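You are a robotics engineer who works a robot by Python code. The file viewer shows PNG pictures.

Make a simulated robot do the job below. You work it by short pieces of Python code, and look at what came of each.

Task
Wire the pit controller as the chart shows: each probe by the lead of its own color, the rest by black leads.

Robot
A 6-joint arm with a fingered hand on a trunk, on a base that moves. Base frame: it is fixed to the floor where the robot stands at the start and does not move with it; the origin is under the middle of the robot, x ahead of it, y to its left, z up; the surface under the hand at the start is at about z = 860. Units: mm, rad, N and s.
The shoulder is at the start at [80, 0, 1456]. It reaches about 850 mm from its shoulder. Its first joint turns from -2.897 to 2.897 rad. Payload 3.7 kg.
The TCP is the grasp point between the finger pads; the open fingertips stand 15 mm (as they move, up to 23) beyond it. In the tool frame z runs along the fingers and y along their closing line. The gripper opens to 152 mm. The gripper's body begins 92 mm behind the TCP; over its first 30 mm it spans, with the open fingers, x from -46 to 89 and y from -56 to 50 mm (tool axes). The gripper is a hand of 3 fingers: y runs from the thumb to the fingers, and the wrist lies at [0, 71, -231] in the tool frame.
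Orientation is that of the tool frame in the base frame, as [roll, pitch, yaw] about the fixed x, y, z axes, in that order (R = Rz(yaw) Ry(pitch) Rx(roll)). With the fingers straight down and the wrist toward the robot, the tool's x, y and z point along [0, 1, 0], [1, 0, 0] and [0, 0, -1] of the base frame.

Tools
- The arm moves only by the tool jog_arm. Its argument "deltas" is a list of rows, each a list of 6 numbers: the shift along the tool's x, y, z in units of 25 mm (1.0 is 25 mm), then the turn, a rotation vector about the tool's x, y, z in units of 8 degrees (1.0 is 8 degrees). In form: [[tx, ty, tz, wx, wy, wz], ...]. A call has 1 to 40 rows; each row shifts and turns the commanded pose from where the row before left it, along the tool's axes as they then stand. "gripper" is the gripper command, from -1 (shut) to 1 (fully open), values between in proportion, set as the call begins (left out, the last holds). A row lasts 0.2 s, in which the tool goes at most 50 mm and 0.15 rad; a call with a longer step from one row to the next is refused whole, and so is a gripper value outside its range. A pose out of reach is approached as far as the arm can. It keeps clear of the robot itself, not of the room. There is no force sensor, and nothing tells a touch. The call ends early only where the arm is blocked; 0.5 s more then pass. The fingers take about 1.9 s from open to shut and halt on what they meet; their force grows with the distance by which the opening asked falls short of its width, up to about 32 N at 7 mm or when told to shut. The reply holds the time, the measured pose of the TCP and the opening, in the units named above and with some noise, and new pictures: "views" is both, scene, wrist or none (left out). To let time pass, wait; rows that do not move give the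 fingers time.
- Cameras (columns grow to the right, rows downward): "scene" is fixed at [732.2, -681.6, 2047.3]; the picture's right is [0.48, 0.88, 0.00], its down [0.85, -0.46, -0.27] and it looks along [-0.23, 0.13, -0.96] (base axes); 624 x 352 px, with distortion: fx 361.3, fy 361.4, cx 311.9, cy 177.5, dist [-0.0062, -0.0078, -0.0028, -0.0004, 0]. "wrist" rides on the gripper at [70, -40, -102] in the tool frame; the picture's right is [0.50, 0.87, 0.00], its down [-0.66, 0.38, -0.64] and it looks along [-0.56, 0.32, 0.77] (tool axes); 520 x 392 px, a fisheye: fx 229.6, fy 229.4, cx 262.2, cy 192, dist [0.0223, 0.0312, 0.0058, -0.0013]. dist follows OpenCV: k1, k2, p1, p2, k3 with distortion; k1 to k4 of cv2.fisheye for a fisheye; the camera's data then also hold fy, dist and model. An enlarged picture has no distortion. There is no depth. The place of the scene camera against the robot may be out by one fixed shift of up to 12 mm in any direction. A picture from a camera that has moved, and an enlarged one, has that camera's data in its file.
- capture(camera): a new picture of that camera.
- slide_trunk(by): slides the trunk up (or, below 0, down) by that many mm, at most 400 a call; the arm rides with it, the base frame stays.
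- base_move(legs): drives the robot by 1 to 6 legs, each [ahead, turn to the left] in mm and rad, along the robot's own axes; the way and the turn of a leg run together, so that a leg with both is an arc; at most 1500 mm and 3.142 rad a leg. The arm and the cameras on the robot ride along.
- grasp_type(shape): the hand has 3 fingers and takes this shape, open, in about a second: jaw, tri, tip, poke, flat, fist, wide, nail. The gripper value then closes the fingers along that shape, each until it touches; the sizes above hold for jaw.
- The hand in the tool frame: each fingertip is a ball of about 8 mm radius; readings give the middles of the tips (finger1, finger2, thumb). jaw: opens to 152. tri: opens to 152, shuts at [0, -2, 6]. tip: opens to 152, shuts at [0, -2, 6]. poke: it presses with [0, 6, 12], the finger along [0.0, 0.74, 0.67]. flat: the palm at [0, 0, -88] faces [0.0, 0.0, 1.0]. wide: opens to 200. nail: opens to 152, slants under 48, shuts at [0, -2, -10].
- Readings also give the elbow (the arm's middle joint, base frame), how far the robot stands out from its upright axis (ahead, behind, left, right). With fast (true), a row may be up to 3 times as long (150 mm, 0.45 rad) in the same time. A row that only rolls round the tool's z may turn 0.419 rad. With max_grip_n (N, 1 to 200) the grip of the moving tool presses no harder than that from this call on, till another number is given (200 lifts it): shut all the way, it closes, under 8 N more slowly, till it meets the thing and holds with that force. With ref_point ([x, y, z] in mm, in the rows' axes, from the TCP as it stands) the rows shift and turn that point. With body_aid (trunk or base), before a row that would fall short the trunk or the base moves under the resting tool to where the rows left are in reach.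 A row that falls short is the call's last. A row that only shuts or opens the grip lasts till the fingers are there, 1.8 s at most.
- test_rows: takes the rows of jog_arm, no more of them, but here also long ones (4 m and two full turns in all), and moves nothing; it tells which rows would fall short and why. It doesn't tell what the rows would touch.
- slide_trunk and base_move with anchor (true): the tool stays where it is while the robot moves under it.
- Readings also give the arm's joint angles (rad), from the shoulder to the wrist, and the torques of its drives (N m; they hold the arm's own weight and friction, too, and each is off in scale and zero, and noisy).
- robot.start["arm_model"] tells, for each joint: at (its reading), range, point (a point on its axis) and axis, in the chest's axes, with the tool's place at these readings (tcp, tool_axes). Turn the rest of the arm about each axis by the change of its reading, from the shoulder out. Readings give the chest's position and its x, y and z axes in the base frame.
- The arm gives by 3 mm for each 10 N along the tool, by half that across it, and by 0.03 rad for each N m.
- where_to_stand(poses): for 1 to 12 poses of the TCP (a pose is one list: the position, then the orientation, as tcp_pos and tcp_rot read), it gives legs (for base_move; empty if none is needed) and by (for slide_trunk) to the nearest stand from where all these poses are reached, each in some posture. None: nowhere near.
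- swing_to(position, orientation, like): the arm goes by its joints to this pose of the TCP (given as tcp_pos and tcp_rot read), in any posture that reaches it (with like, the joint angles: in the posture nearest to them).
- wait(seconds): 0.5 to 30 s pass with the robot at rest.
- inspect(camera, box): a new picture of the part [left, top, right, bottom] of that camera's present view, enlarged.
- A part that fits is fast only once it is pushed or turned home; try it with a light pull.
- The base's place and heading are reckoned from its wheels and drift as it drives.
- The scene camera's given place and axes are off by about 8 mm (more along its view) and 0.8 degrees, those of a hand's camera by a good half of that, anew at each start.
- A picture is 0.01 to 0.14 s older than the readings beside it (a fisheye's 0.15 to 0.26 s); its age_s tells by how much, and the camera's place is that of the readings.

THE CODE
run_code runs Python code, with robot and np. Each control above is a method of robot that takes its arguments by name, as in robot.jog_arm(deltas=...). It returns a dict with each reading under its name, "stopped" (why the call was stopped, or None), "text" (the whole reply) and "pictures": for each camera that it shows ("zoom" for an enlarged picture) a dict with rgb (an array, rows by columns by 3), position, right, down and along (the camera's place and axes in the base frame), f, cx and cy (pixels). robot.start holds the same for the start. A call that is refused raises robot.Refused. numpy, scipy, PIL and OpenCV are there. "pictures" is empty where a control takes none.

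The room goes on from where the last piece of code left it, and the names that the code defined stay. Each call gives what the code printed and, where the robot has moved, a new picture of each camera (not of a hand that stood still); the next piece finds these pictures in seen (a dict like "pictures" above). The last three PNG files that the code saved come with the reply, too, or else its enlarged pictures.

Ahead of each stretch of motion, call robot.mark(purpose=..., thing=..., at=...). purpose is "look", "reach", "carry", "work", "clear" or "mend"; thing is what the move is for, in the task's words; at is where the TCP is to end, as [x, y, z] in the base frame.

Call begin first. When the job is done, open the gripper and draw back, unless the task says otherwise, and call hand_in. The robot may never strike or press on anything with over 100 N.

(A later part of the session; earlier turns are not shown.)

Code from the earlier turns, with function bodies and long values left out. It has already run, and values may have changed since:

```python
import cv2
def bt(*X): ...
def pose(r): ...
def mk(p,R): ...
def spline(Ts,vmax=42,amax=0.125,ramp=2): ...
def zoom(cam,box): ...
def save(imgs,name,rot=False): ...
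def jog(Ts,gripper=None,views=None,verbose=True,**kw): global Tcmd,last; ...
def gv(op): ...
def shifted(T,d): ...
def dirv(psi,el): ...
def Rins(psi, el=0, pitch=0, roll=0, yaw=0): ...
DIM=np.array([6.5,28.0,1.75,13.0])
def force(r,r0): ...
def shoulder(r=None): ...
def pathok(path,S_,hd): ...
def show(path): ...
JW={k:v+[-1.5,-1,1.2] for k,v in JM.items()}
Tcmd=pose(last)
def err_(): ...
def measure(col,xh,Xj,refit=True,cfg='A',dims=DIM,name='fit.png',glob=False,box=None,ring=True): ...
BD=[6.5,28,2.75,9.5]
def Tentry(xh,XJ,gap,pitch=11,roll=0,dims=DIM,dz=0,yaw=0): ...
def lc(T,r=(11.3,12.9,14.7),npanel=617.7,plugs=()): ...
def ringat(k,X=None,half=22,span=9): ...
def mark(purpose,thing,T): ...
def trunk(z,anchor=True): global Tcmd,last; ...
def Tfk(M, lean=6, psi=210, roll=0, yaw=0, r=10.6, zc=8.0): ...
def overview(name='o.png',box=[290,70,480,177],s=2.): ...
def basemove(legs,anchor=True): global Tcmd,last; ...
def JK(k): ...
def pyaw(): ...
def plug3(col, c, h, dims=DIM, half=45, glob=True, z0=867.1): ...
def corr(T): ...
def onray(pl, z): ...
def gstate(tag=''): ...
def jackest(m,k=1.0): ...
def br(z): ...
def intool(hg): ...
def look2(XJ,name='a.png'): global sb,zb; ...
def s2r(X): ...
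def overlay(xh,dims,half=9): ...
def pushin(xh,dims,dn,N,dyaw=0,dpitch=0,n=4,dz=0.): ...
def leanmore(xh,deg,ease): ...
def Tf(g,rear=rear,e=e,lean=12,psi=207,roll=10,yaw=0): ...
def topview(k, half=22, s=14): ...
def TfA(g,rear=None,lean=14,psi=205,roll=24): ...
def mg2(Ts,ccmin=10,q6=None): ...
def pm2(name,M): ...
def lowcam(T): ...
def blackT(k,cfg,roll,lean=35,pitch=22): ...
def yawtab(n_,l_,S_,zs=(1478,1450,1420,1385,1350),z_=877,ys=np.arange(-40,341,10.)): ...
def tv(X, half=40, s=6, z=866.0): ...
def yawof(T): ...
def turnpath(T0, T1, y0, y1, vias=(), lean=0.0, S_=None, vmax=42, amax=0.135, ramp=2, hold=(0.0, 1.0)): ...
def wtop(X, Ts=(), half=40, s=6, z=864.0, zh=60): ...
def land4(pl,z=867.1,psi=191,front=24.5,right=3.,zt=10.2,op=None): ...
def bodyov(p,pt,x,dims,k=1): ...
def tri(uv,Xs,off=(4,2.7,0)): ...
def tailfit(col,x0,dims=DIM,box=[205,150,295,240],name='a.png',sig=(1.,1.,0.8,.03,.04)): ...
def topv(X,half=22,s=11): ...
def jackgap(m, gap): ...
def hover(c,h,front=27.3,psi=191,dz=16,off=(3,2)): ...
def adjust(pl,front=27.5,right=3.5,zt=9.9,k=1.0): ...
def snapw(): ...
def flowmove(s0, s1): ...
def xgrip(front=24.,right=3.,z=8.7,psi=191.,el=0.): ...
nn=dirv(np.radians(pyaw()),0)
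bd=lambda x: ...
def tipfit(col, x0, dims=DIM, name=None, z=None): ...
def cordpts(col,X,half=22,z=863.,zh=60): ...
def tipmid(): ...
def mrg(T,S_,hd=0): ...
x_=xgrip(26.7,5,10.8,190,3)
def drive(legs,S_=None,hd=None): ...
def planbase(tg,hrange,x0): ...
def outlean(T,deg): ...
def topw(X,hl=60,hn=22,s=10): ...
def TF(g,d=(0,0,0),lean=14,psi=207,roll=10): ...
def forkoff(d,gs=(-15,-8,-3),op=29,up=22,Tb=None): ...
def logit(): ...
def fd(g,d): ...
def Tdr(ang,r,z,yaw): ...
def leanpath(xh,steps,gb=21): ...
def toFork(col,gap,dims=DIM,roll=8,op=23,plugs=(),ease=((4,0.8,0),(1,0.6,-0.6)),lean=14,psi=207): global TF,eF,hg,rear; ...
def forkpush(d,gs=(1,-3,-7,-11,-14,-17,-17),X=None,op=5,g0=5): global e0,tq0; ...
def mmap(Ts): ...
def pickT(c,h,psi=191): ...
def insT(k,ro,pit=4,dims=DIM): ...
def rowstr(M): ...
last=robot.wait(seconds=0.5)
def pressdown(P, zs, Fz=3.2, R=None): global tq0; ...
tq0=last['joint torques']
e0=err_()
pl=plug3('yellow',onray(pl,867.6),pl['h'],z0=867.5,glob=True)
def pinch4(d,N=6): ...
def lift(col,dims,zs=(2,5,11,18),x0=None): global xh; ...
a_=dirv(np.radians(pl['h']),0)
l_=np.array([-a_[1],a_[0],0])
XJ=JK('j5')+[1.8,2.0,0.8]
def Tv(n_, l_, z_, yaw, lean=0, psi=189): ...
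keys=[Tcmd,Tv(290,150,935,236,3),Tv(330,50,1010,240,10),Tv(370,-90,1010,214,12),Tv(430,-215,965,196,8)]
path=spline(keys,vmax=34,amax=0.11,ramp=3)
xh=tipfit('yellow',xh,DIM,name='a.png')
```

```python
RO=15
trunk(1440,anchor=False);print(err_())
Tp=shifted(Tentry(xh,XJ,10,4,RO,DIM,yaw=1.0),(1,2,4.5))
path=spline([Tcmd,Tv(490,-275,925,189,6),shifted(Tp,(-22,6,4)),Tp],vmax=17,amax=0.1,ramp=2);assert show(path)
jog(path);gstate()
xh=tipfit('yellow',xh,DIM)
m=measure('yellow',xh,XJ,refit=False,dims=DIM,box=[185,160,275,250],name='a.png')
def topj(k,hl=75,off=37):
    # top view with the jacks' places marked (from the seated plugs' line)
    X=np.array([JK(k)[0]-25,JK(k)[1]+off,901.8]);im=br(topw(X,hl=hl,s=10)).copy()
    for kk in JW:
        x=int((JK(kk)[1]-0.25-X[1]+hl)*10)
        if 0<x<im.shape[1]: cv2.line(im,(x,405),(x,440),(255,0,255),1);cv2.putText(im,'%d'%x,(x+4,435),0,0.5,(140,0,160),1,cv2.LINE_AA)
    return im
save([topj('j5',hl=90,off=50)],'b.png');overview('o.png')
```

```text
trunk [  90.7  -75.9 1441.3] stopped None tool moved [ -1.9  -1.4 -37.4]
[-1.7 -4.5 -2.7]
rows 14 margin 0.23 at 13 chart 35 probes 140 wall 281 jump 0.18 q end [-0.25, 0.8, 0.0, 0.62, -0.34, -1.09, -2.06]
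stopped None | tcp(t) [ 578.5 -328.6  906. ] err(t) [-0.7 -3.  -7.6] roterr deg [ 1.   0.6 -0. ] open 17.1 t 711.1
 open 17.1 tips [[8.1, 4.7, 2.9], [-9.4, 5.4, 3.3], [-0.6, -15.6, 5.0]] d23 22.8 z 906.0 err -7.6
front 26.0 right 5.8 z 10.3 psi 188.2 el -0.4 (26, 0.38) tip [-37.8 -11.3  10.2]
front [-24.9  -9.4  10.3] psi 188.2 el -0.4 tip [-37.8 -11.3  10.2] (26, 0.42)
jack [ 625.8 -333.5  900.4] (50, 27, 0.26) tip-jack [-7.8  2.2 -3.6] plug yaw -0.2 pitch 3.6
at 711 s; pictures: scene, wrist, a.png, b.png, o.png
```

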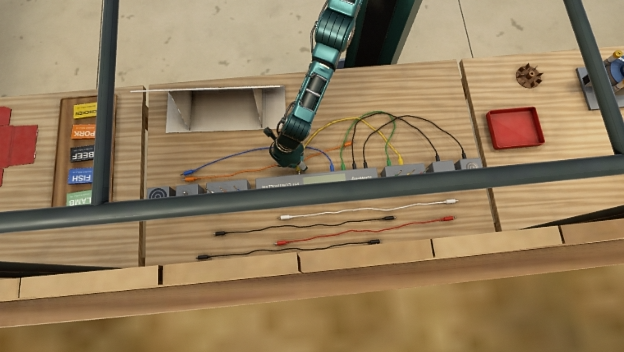

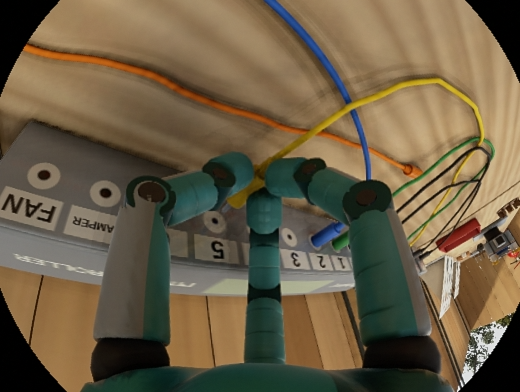

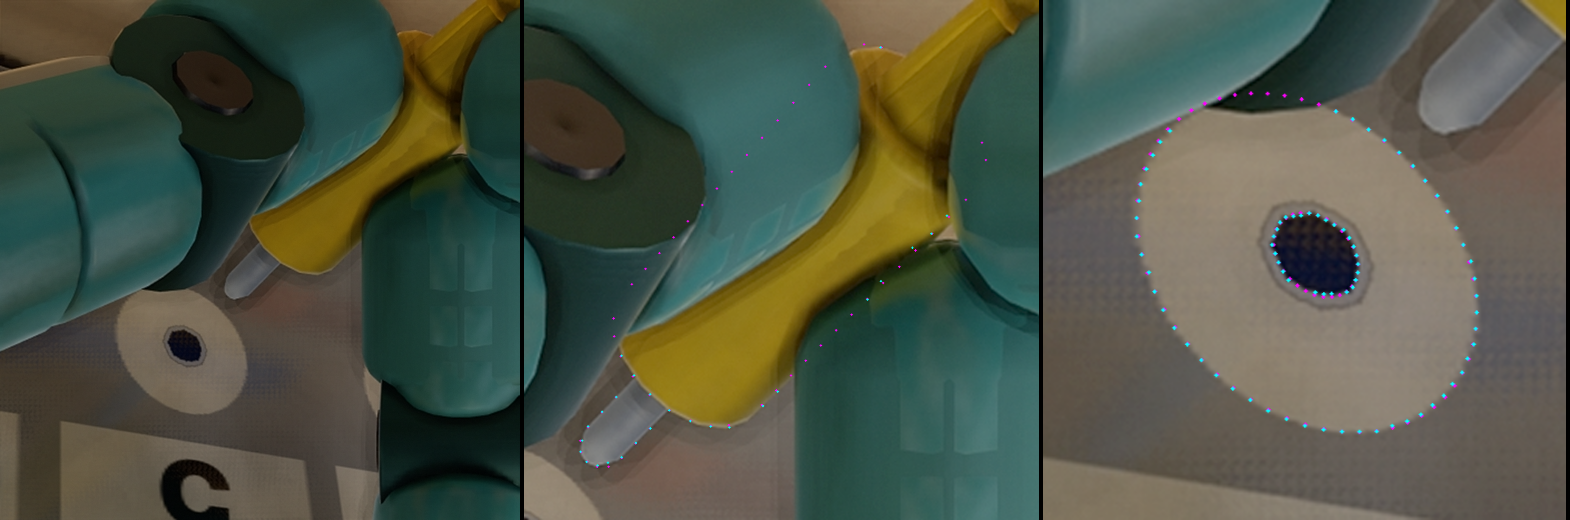

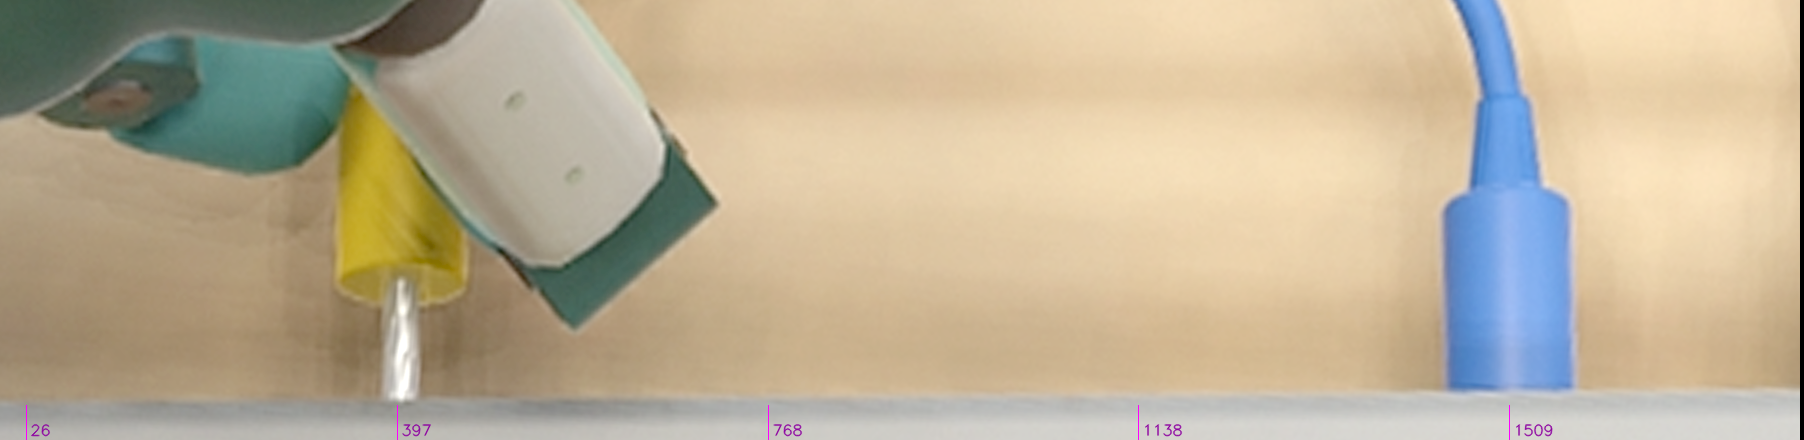

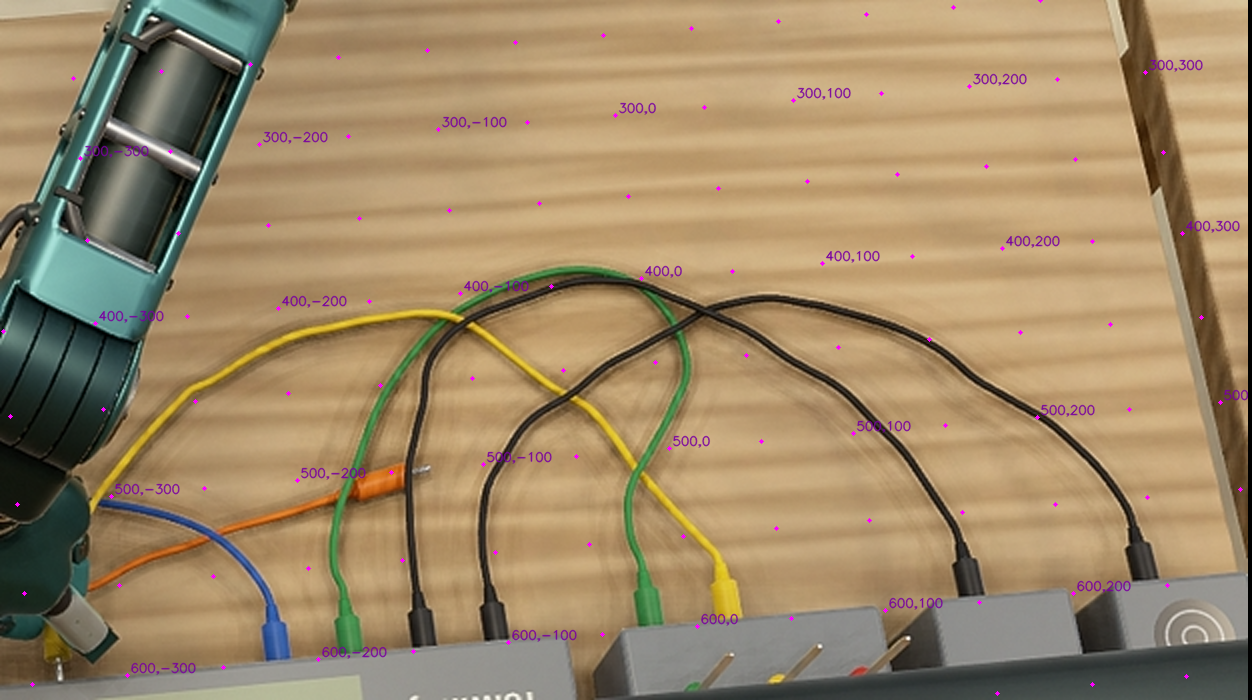

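```python
XJ=jackgap(m,9.5)
S_,hd=shoulder()
for zz in(1441,1420,1400): print(zz,[np.round(v[0],2) for v in pathok([Tentry(xh,XJ,-8,4,RO,DIM,yaw=1.5)],np.r_[S_[:2],zz],hd)[:2]],[np.round(v[0],2) for v in pathok([Tfk(XJ-nn*30,14,207,10,1.5)],np.r_[S_[:2],zz],hd)[:2]])
trunk(1415)
Ts=[corr(Tentry(xh,XJ,g,4.5,RO,DIM,yaw=1.5)) for g in(7,4.5)];assert show(Ts)
jog(Ts)
m=measure('yellow',xh,XJ,refit=False,dims=DIM,box=[195,165,275,245],name='a.png')
save([topj('j5',hl=90,off=50)],'b.png')
```

```text
ray [ 0.7  0.5 -0.5] jack [ 627.6 -332.4  899.1] tip-jack [-9.5  1.1 -2.4]
1441 [np.float64(-9.0), np.float64(87.88)] [np.float64(0.58), np.float64(49.88)]
1420 [np.float64(0.08), np.float64(80.56)] [np.float64(0.59), np.float64(49.91)]
1400 [np.float64(0.26), np.float64(74.9)] [np.float64(0.58), np.float64(50.05)]
trunk [  90.1  -76.1 1414.6] stopped None tool moved [-0.2  0.  -0.5]
rows 2 margin 0.42 at 1 chart 72 probes 139 wall 278 jump 0.02 q end [-0.25, 0.76, 0.0, 0.81, -0.33, -1.21, -2.11]
stopped None | tcp(t) [ 583.6 -328.4  909.2] err(t) [-0.6 -1.6 -6.4] roterr deg [1.3 0.5 0.1] open 17.1 t 712.8
front [-24.9  -9.4  10.3] psi 188.2 el -0.4 tip [-37.8 -11.3  10.2] (25, 0.42)
jack [ 623.8 -331.7  902.7] (38, 20, 0.28) tip-jack [-0.3  0.8 -2. ] plug yaw 0.4 pitch 4.7
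at 713 s; pictures: scene, wrist, a.png, b.png
```

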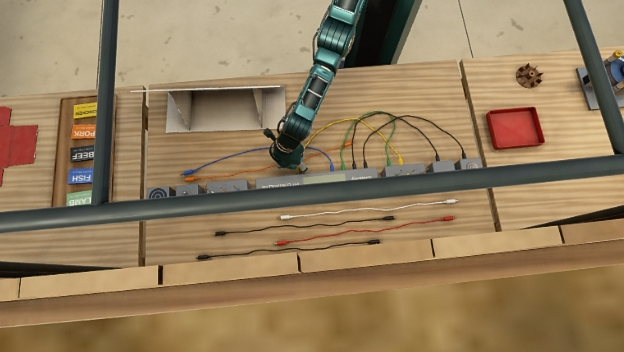

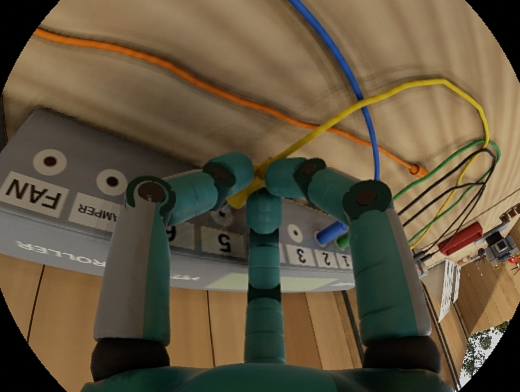

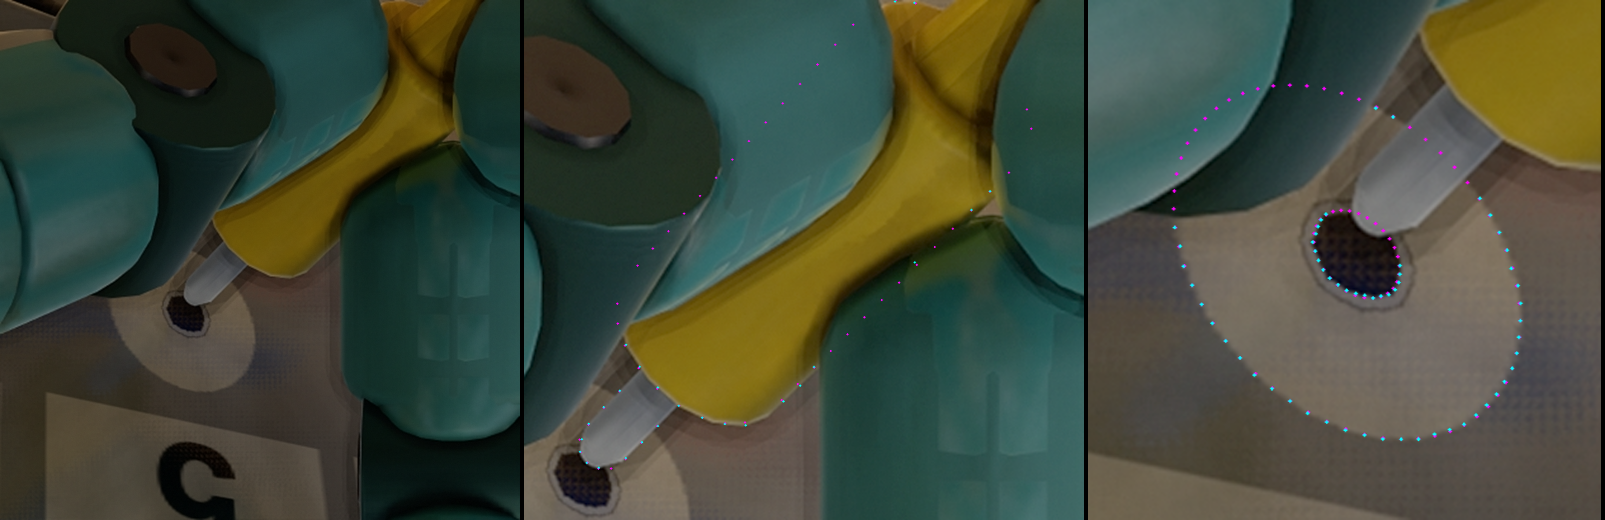

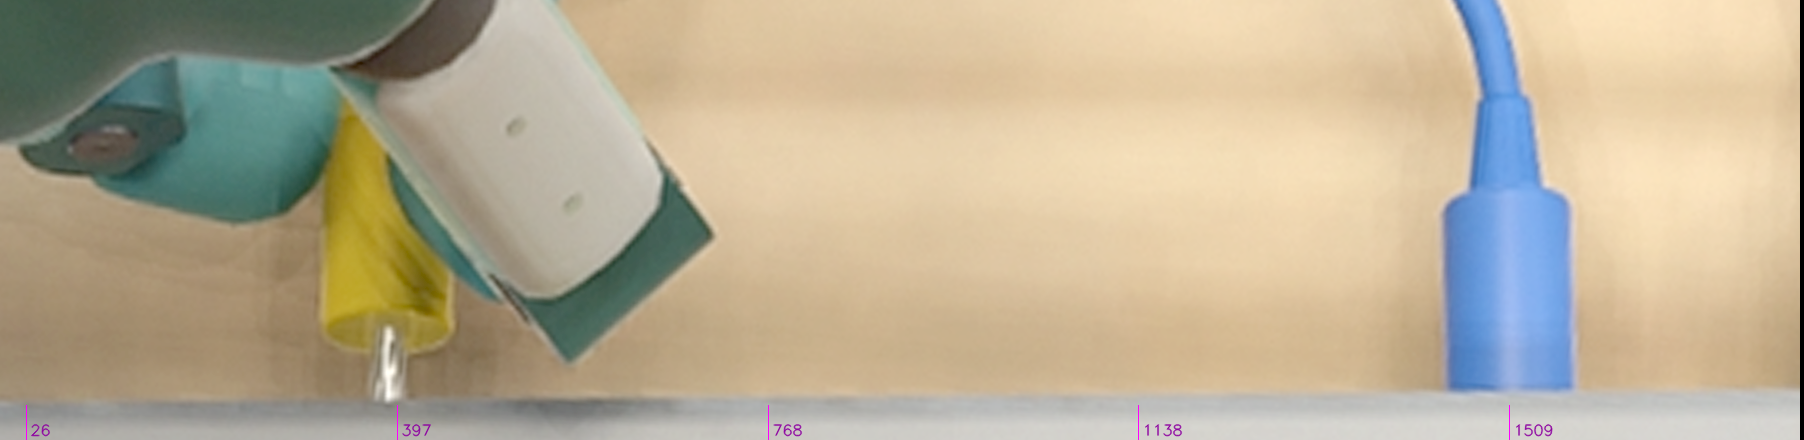

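```python
XJ=jackgap(m,3.2)
tq0=last['joint torques'];e0=err_();RR=(9.4,10.9,15.6)
Ts=[corr(Tentry(xh,XJ+[0,0,dz],g,4.7,RO,DIM,yaw=2.2)) for g,dz in((2.6,0),(1,0),(-1,0),(-3,0.3),(-4.4,0.6))]
mark('work','yellow lead plug in jack 5',Tentry(xh,XJ,-13,3.6,RO,DIM));assert show(Ts)
jog(Ts)
print('F',force(last,tq0),'err',err_()-e0,lc(pose(last),r=RR,npanel=XJ[0]));gstate()
save([br(zoom('wrist',[195,160,275,240]))[:484],topv(XJ+[-28,0,0])],'a.png')
```

```text
ray [ 0.7  0.5 -0.5] jack [ 626.6 -329.7  900.6] tip-jack [-3.2 -1.1  0.2]
rows 5 margin 0.37 at 4 chart 74 probes 138 wall 271 jump 0.02 q end [-0.26, 0.78, 0.0, 0.76, -0.34, -1.18, -2.1]
stopped None | tcp(t) [ 590.2 -328.3  909.4] err(t) [-1.5 -2.3 -6.3] roterr deg [1.1 0.6 0.1] open 17.1 t 714.0
F [ 3.4 -0.3  1.3] err [-0.9 -0.8  0.1] [ 0.9 31.7]
 open 17.1 tips [[8.1, 4.7, 2.9], [-9.4, 5.4, 3.3], [-0.6, -15.6, 5.0]] d23 22.8 z 909.4 err -6.3
at 714 s; pictures: scene, wrist, a.png
```

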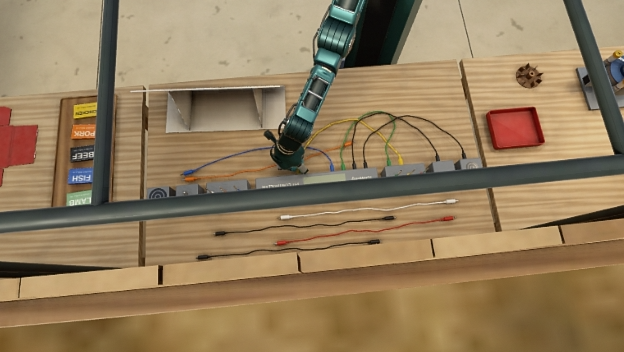

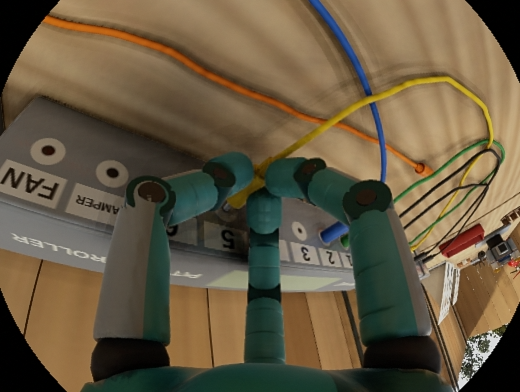

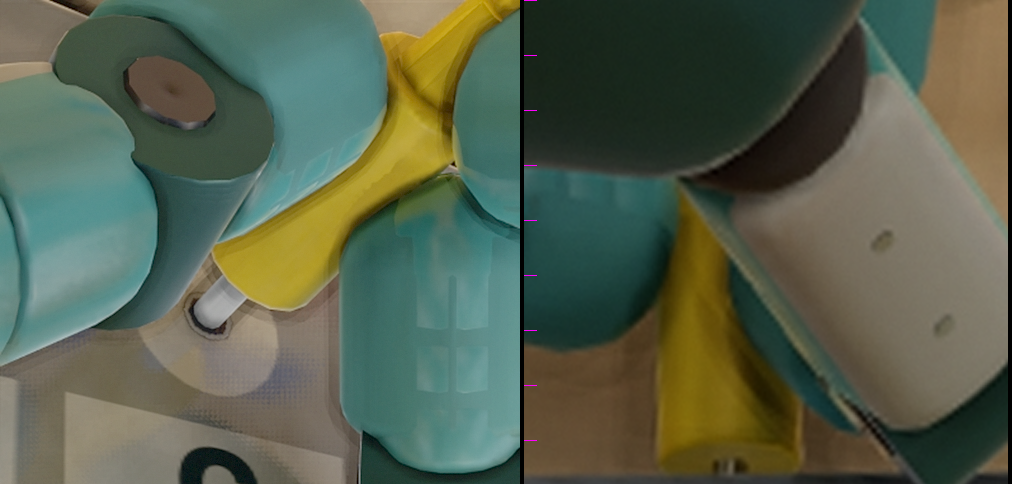

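```python
path=leanpath(xh,((3,0.3,0,0.3),(6,1.3,0,0.7),(9,3,0,1.2),(12,5,0,1.8),(13,7,0,2.4),(13,8,0,2.7),(13,8,0,2.7)),gb=19.5);assert show(path)
jog(path,gripper=gv(7.5),max_grip_n=7)
print('F',force(last,tq0),'err',err_()-e0,lc(pose(last),r=RR,npanel=XJ[0]));gstate()
save([br(zoom('wrist',[195,160,275,240]))[:484],topv(XJ+[-28,0,0])],'a.png')
```

```text
rows 7 margin 0.47 at 0 chart 57 probes 140 wall 277 jump 0.08 q end [-0.22, 0.6, 0.0, 1.06, -0.24, -1.12, -2.05]
stopped None | tcp(t) [ 592.8 -328.2  909.3] err(t) [-4.9 -2.8 -7.3] roterr deg [1.  1.  0.1] open 17.1 t 715.5
F [ 9.5 -1.4 -1. ] err [-4.3 -1.2 -0.8] [ 6.  32.3]
 open 17.1 tips [[8.1, 4.7, 2.9], [-9.4, 5.4, 3.3], [0.4, -16.5, 6.3]] d23 24.2 z 909.3 err -7.3
at 716 s; pictures: scene, wrist, a.png
```

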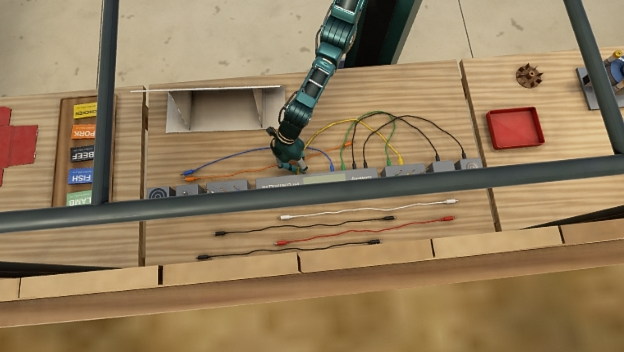

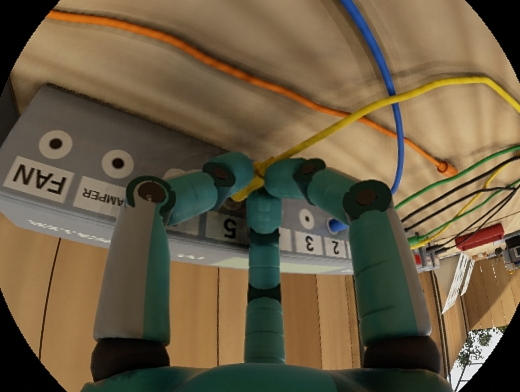

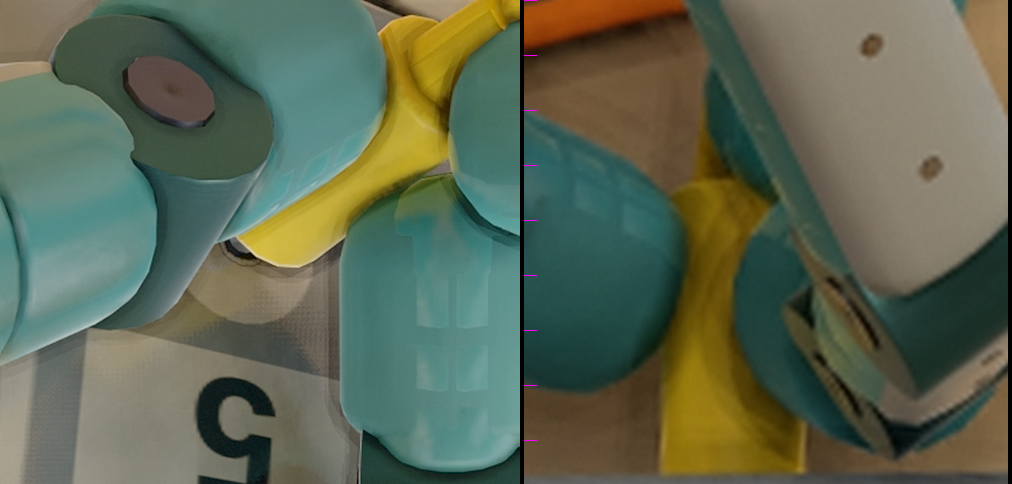

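```python
toFork('yellow',6.5,roll=8,op=23,ease=((2.5,0,0.3),(0.8,0,0)))
```

```text
rows 8 margin 0.57 at 7 chart 43 probes 148 wall 286 jump 0.09 q end [-0.21, 0.47, 0.0, 1.26, -0.19, -1.02, -2.43]
[[ 1.   1.8  5.  11.3 17.4 23.3 28.6 31. ]
 [31.8 31.8 32.  31.9 31.2 30.1 28.7 27.8]]
stopped None | tcp(t) [ 567.6 -334.2  904.8] err(t) [-1.2 -4.  -7.9] roterr deg [ 1.2  0.5 -0. ] open 23.8 t 718.8
hole [ 627.  -331.3  899.2] gap 8.4 yaw 0.1 pitch 4.9 rear [ 590.7 -331.3  896.1] (20, 0.02)
pair vs rear face: axial -11.4 left -2.2 up 4.2 pair [ 578.9 -333.6  899.3]
[ 626.6 -329.7  900.6] [ 578.3 -334.1  901.2]
at 719 s; pictures: scene, wrist, a.png, b.png
```

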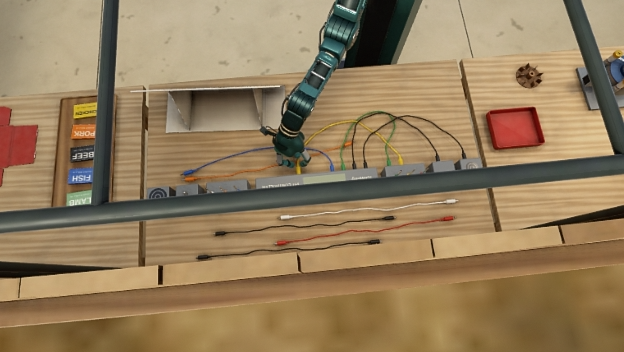

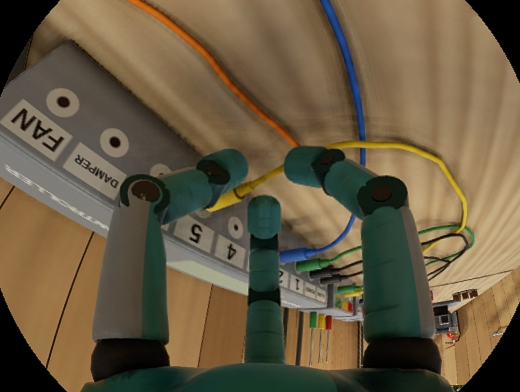

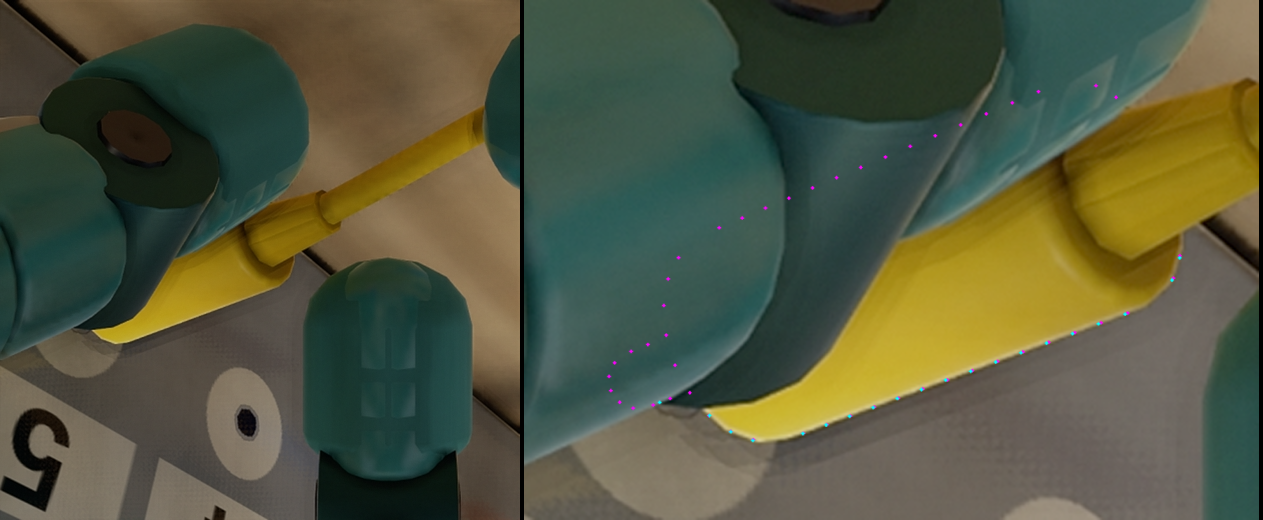

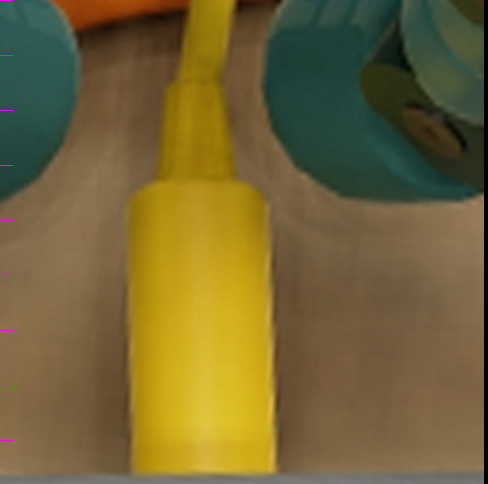

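```python
d=np.array([0,2.3,-5.0])
save([forkpush(d,(1,-3,-7,-11,-15,-18,-20,-20),g0=4)],'a.png')
```

```text
[[6.6, 2.9, 4.1], [-9.6, 6.7, 3.8], [0.4, -8.7, 5.4]] 720.0
rows 8 margin 0.59 at 0 chart 51 probes 148 wall 278 jump 0.02 q end [-0.24, 0.55, 0.0, 1.12, -0.22, -0.97, -2.38]
F [20.3 -0.7  1.3] err [-10.8   1.4  -4.6] tips [ 578.5 -329.1  897.2] [ 592.2 -328.9  896.8] [[5.9, 4.3, 5.5], [-8.2, 4.6, 4.8], [0.4, -10.5, 6.6]] 722.1
at 722 s; pictures: scene, wrist, a.png
```

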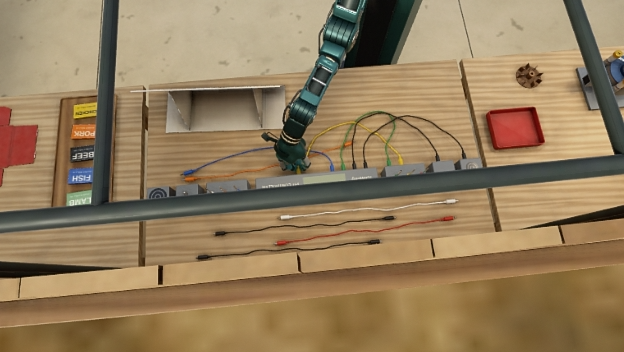

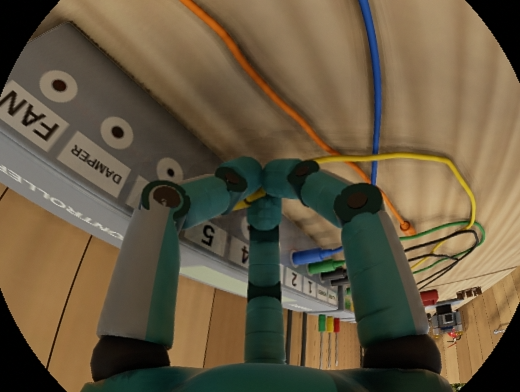

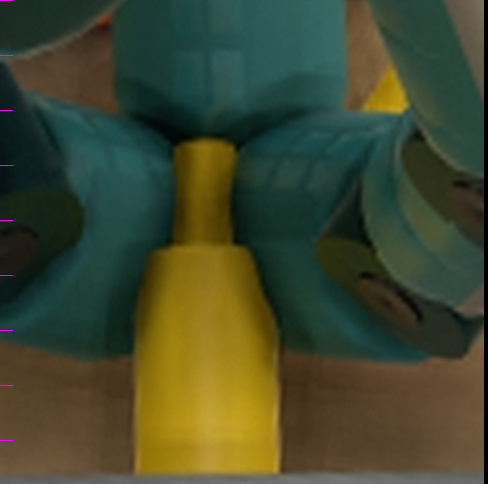

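```python
mark('clear','yellow lead plug in jack 5',shifted(TF(14,d),(0,0,36)))
forkoff(d,gs=(-14,-9,-6),op=24,up=36)
save([topj('j5',hl=90,off=50)],'b.png')
GN=np.arange(300,361,20.);GL=np.arange(-180,-341,-20.);GZ=np.arange(1478,1290,-20.)
GS=np.array([[n_,l_,z_] for n_ in GN for l_ in GL for z_ in GZ]);print(GN,GL)
for k,c,h in(('whL',(742,167),90),('redL',(793,150),93),('b3L',(778,-44),90),('blueR',(555,-680),-55),('blueR',(565,-690),-70),('blueR',(540,-620),-50),('orL',(555,-390),25),('orL',(555,-390),90)):
    print('%-10s'%k,rowstr(mmap(pickT(c,h)).max(2)))
for k in('j3','j6','D','F','blue','orange','white','Dbox','Fbox'):
    for ro in(20,10,0,-10):
        if k in('j3','j6') and ro!=10: continue
        print('%-6s %3d'%(k,ro),rowstr(mmap(insT(k,ro,4 if ro>0 else 7,BD if k[0] in'DF' else DIM)).max(2)))
```

```text
rows 5 margin 0.54 at 4 chart 45 probes 160 wall 297 jump 0.10 q end [-0.2, 0.46, 0.0, 1.4, -0.17, -1.14, -2.46]
stopped None | tcp(t) [ 563.4 -331.9  936.9] err(t) [-0.5 -3.8 -6.8] roterr deg [ 1.1  0.5 -0.1] open 24.5 t 724.7
[300. 320. 340. 360.] [-180. -200. -220. -240. -260. -280. -300. -320. -340.]
whL        445542... | 5555542.. | 55555541. | 556666530
redL       33331.... | 334431... | 3444431.. | 44444431.
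b3L        ..0122333 | .01122334 | .01123344 | .01223345
blueR      ...22.... | .1113.... | 2233..... | 1244.....
blueR      ...01113. | .120333.. | 2322334.. | 3434444..
blueR      2........ | 3........ | 21....... | 321......
orL        2234563.. | 1234564.. | 0123455.. | .012455..
orL        1........ | 100...... | 1110..... | 12110....
j3      10 555443332 | 555443322 | 555443322 | 555443322
j6      10 7766665.. | 7666665.. | 6666555.. | 6655555..
D       20 5321..... | 5521..... | 45521.... | 445520...
D       10 67774.... | 667652... | 566663... | 556654...
D        0 8777776.. | 7776666.. | 7666665.. | 6665555..
D      -10 87777665. | 77777765. | 77666665. | 66666665.
F       20 211...... | 3210..... | 3331..... | 333211...
F       10 55320.... | 55432.... | 455421... | 445532...
F        0 778762... | 677773... | 667664... | 5666651..
F      -10 8887777.. | 8777777.. | 7777666.. | 7766666..
blue    20 ......... | ......... | 21....... | 221......
blue    10 3........ | 332...... | 2332..... | 22332....
blue     0 444...... | 3343..... | 33442.... | 333332...
blue   -10 66543.... | 66653.... | 566642... | 4556521..
orange  20 ......... | ......... | ......... | 2........
orange  10 ......... | ......... | 22....... | 222......
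orange   0 3........ | 333...... | 2233..... | 22233....
orange -10 4444..... | 44443.... | 34443.... | 333443...
white   20 1........ | 1........ | ......... | .........
white   10 ......... | ......... | ......... | 1........
white    0 ......... | ......... | 22....... | 1222.....
white  -10 33....... | 333...... | 22333.... | 22233....
Dbox    20 ....22... | ...01.... | ..111.... | ..001....
Dbox    10 ..22..... | .11...... | 011...... | ..0......
Dbox     0 22....... | 12....... | 0........ | .........
Dbox   -10 ......... | ......... | ......... | 1........
Fbox    20 ......... | .......11 | .......01 | ......000
Fbox    10 ......01. | .....111. | .....011. | .....00..
Fbox     0 .....13.. | ...111... | ....01... | .........
Fbox   -10 ..011.... | ...02.... | ..01..... | .........
at 725 s; pictures: scene, wrist, b.png
```

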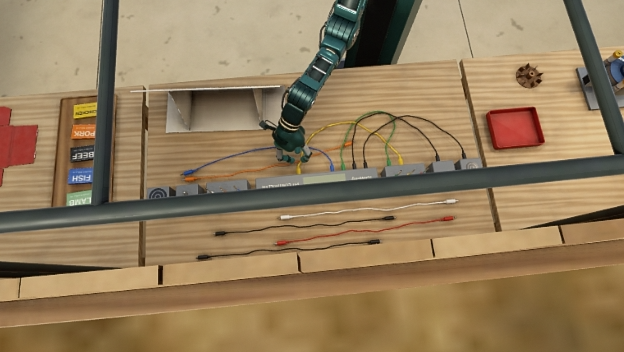

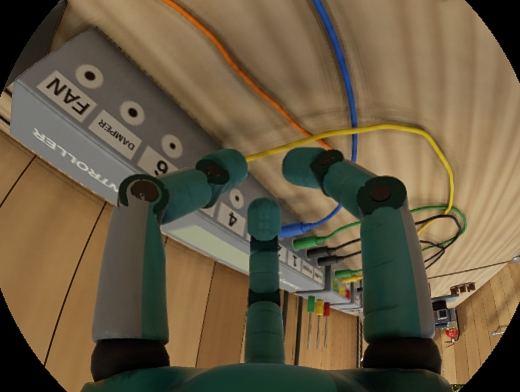

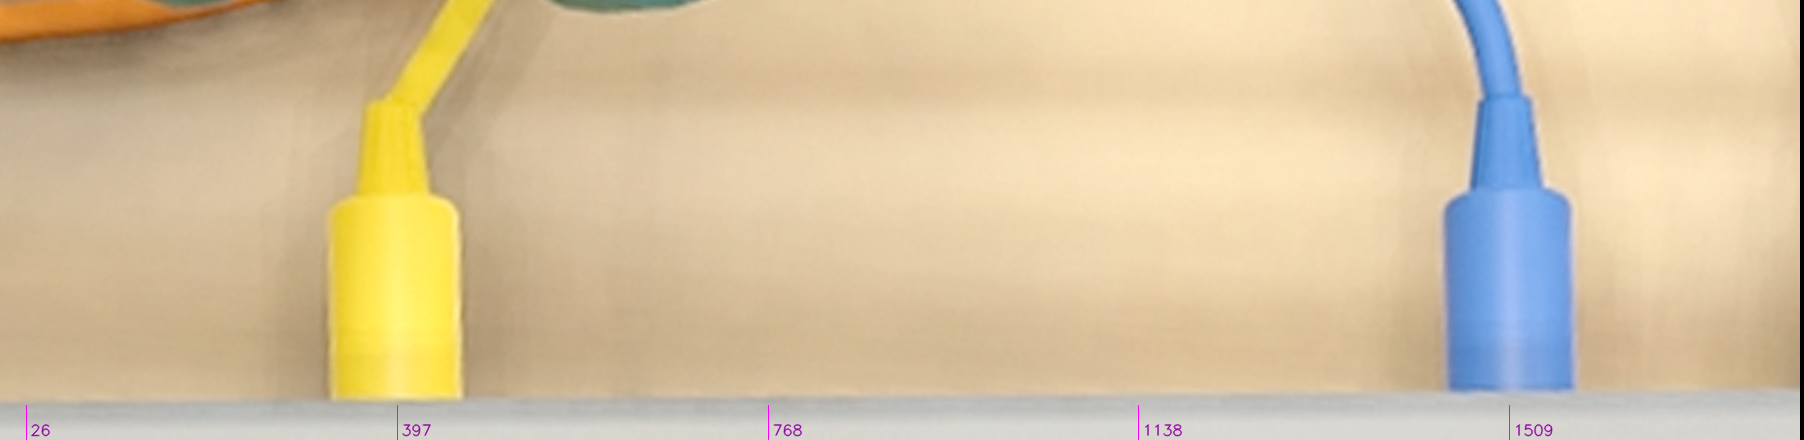

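```python
d=np.array([0,1.6,-2.6]);mark('work','yellow lead plug in jack 5',TF(-6,d))
jog(spline([Tcmd,TF(7,d+[0,0,10]),TF(2,d)],vmax=14,ramp=1),gripper=gv(19),verbose=False)
im=forkpush(d,(-5,-9,-13,-17,-21,-23,-23),g0=-1)
save([im],'a.png')
```

```text
[[10.0, 6.2, 6.3], [-10.8, 6.1, 7.4], [0.3, -11.1, 5.8]] 726.7
rows 7 margin 0.60 at 0 chart 55 probes 146 wall 275 jump 0.02 q end [-0.24, 0.57, 0.0, 1.11, -0.22, -0.97, -2.38]
F [26.1  0.5  0.8] err [-14.9   1.9  -7.8] tips [ 586.1 -331.4  899. ] [ 592.4 -329.7  898.6] [[10.0, 6.2, 6.3], [-9.2, 5.3, 5.4], [0.3, -11.1, 5.8]] 728.4
at 729 s; pictures: scene, wrist, a.png
```

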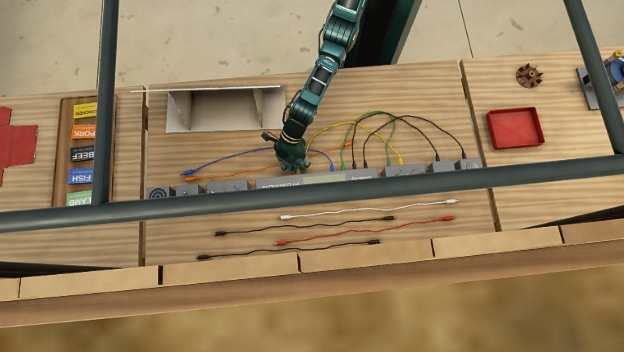

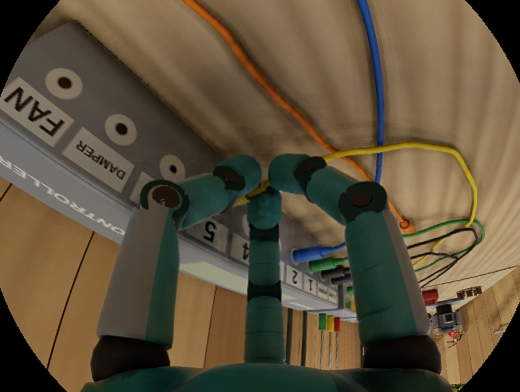

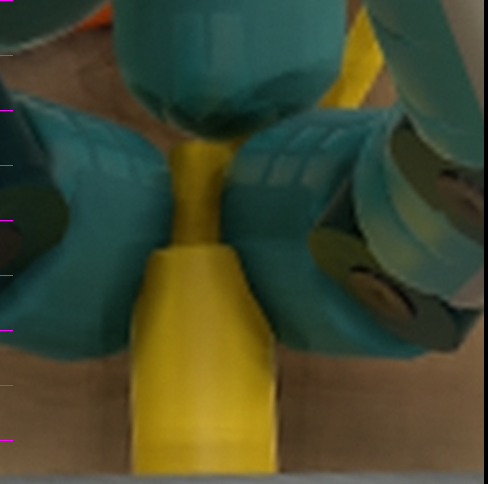

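```python
jog([TF(-23,fd(-23,d)+[0,0,1.5]),TF(-23,fd(-23,d)+[0,0,3]),TF(-23,fd(-23,d)+[0,0,3])],gripper=gv(5),verbose=False)
print('F',force(last,tq0),'err',err_()-e0,tipmid());i1=topv(XJ+[-28,0,0])
mark('clear','yellow lead plug in jack 5',shifted(TF(14,d),(0,0,36)))
forkoff(d,gs=(-16,-10,-6),op=24,up=36)
save([i1,topv(XJ+[-28,0,0])],'a.png')
save([topj('j5',hl=90,off=50)],'b.png')
```

```text
F [23.3  0.4  5.8] err [-16.1   1.6  -6.2] [ 591.2 -330.   903.2]
rows 5 margin 0.54 at 4 chart 44 probes 160 wall 297 jump 0.10 q end [-0.21, 0.46, 0.0, 1.41, -0.17, -1.16, -2.46]
stopped None | tcp(t) [ 562.6 -332.7  940. ] err(t) [-1.2 -3.9 -6.1] roterr deg [ 1.1  0.4 -0.1] open 24.3 t 732.5
at 732 s; pictures: scene, wrist, a.png, b.png
```

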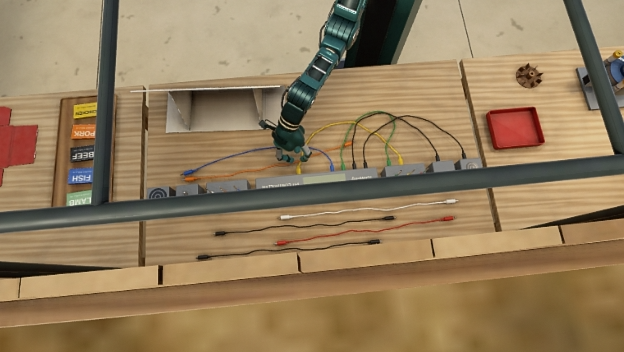

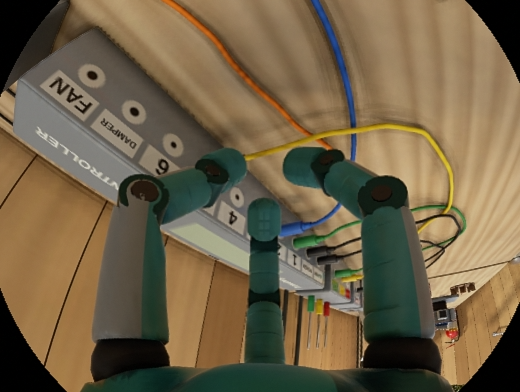

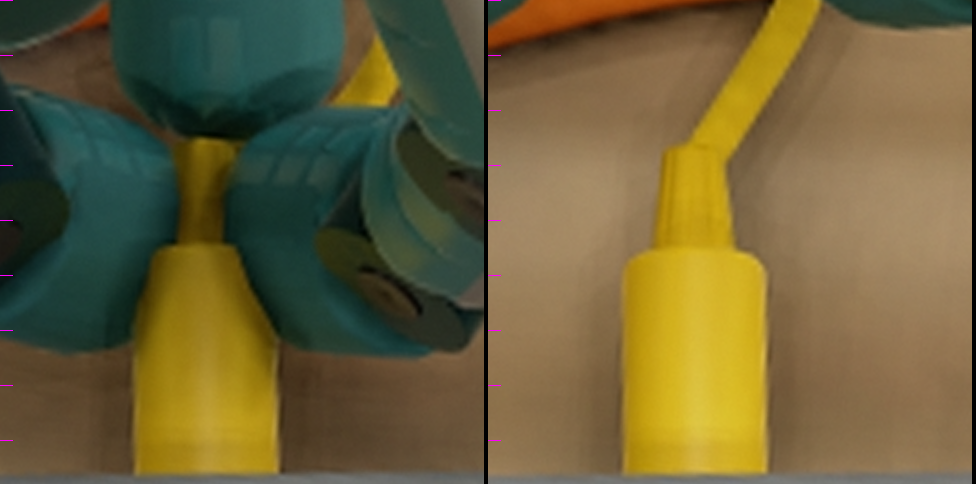

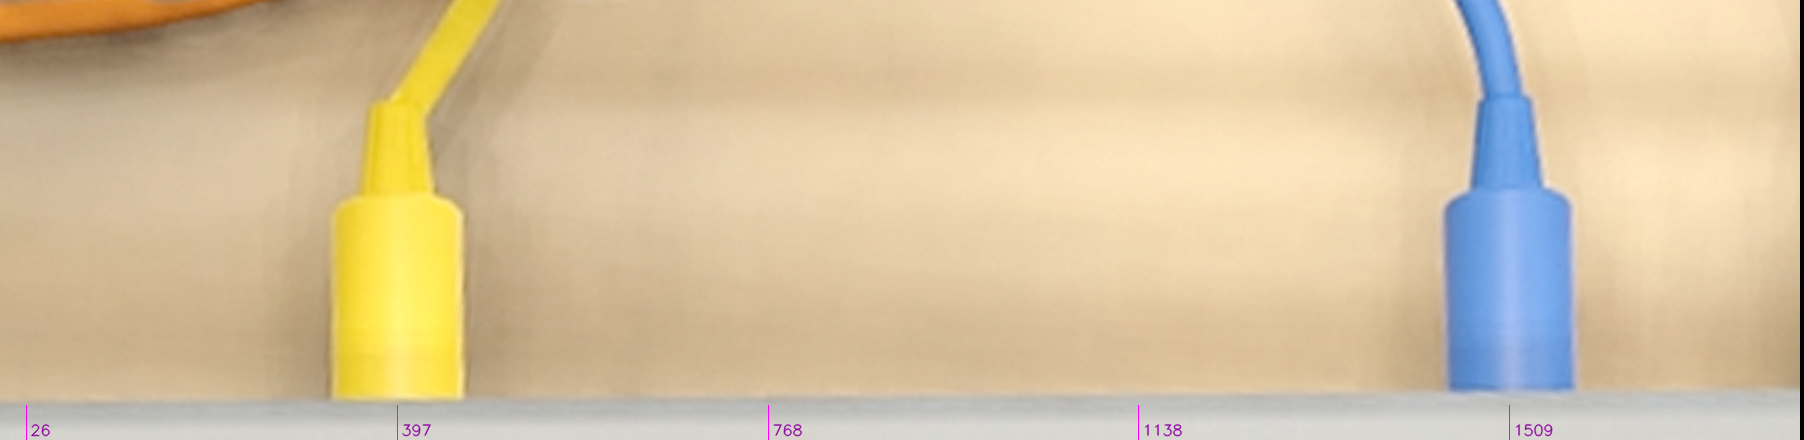

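```python
legs=planbase(np.array([346,-213]),(-2,2),np.array([170,-10,150,52.]))
o=drive(legs);Tm=pose(last)
print([tuple(np.round([v[0] for v in pathok([Tm],np.array([*r_[3:5],1415]),r_[2])[:2]],1)) for r_ in o[::2]])
print(o[::3].round(0))
```

```text
[178.1  -9.7 131.5  49.6] [ 266.  -210.2   -2.   346.  -213.   182.2] col max 190.0
[(np.float64(0.5), np.float64(40.1)), (np.float64(0.6), np.float64(40.1)), (np.float64(0.6), np.float64(40.1)), (np.float64(0.6), np.float64(40.1)), (np.float64(0.6), np.float64(39.7)), (np.float64(0.6), np.float64(37.7)), (np.float64(0.5), np.float64(36.4)), (np.float64(0.4), np.float64(36.6)), (np.float64(0.3), np.float64(37.4)), (np.float64(0.3), np.float64(39.0)), (np.float64(0.2), np.float64(40.1)), (np.float64(0.2), np.float64(40.1))]
[[  41.  -33.  -43.  100.  -88.   57.]
 [  73.  -64.  -45.  130. -121.   95.]
 [ 104.  -96.  -48.  158. -155.  132.]
 [ 134. -130.  -50.  185. -191.  167.]
 [ 159. -161.  -47.  214. -220.  187.]
 [ 184. -183.  -35.  250. -229.  180.]
 [ 213. -199.  -23.  287. -229.  177.]
 [ 244. -208.  -10.  323. -222.  179.]]
at 732 s; pictures: none, as the robot has not moved
```

```python
mark('reach','blue lead cord',mk(bt(570,-650,880),Tcmd[:3,:3]))
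ref={k:ringat(k,JK(k)+[2,3,0.5],span=9)[0] for k in('D','F','j6')}
basemove(legs);print(err_())
now={k:ringat(k,JK(k)+[2,3,0.5],span=12)[0] for k in('D','F','j6')}
print([now[k]-ref[k] for k in now])
save([tv((560,-640),130,3.0)],'a.png')
```

```text
D [ 622.5 -405.1  906.2] (58, 30, 0.49) vs [-7.2 -1.3  5.9]
F [ 624.6 -441.6  905. ] (57, 28, 0.48) vs [-6.1 -0.8  4.7]
j6 [ 621.6 -369.   906.4] (57, 30, 0.48) vs [-7.1 -2.3  6.1]
stopped None shoulder (array([ 351.3, -217.3, 1414.4]), np.float64(-2.7989680271762154)) tool moved [ 0.9 -5.2 -0.5] rot [ 0.1 -0.  -0.3] 744.1
[-0.3 -9.  -6.6]
D [ 621.9 -410.6  903.3] (59, 29, 0.44) vs [-7.8 -6.9  3. ]
F [ 623.  -447.2  902.6] (60, 29, 0.47) vs [-7.7 -6.4  2.3]
j6 [ 621.3 -374.5  903.5] (59, 29, 0.45) vs [-7.4 -7.8  3.2]
[array([-0.6, -5.6, -2.9]), array([-1.6, -5.6, -2.4]), array([-0.3, -5.5, -2.9])]
at 744 s; pictures: scene, wrist, a.png
```

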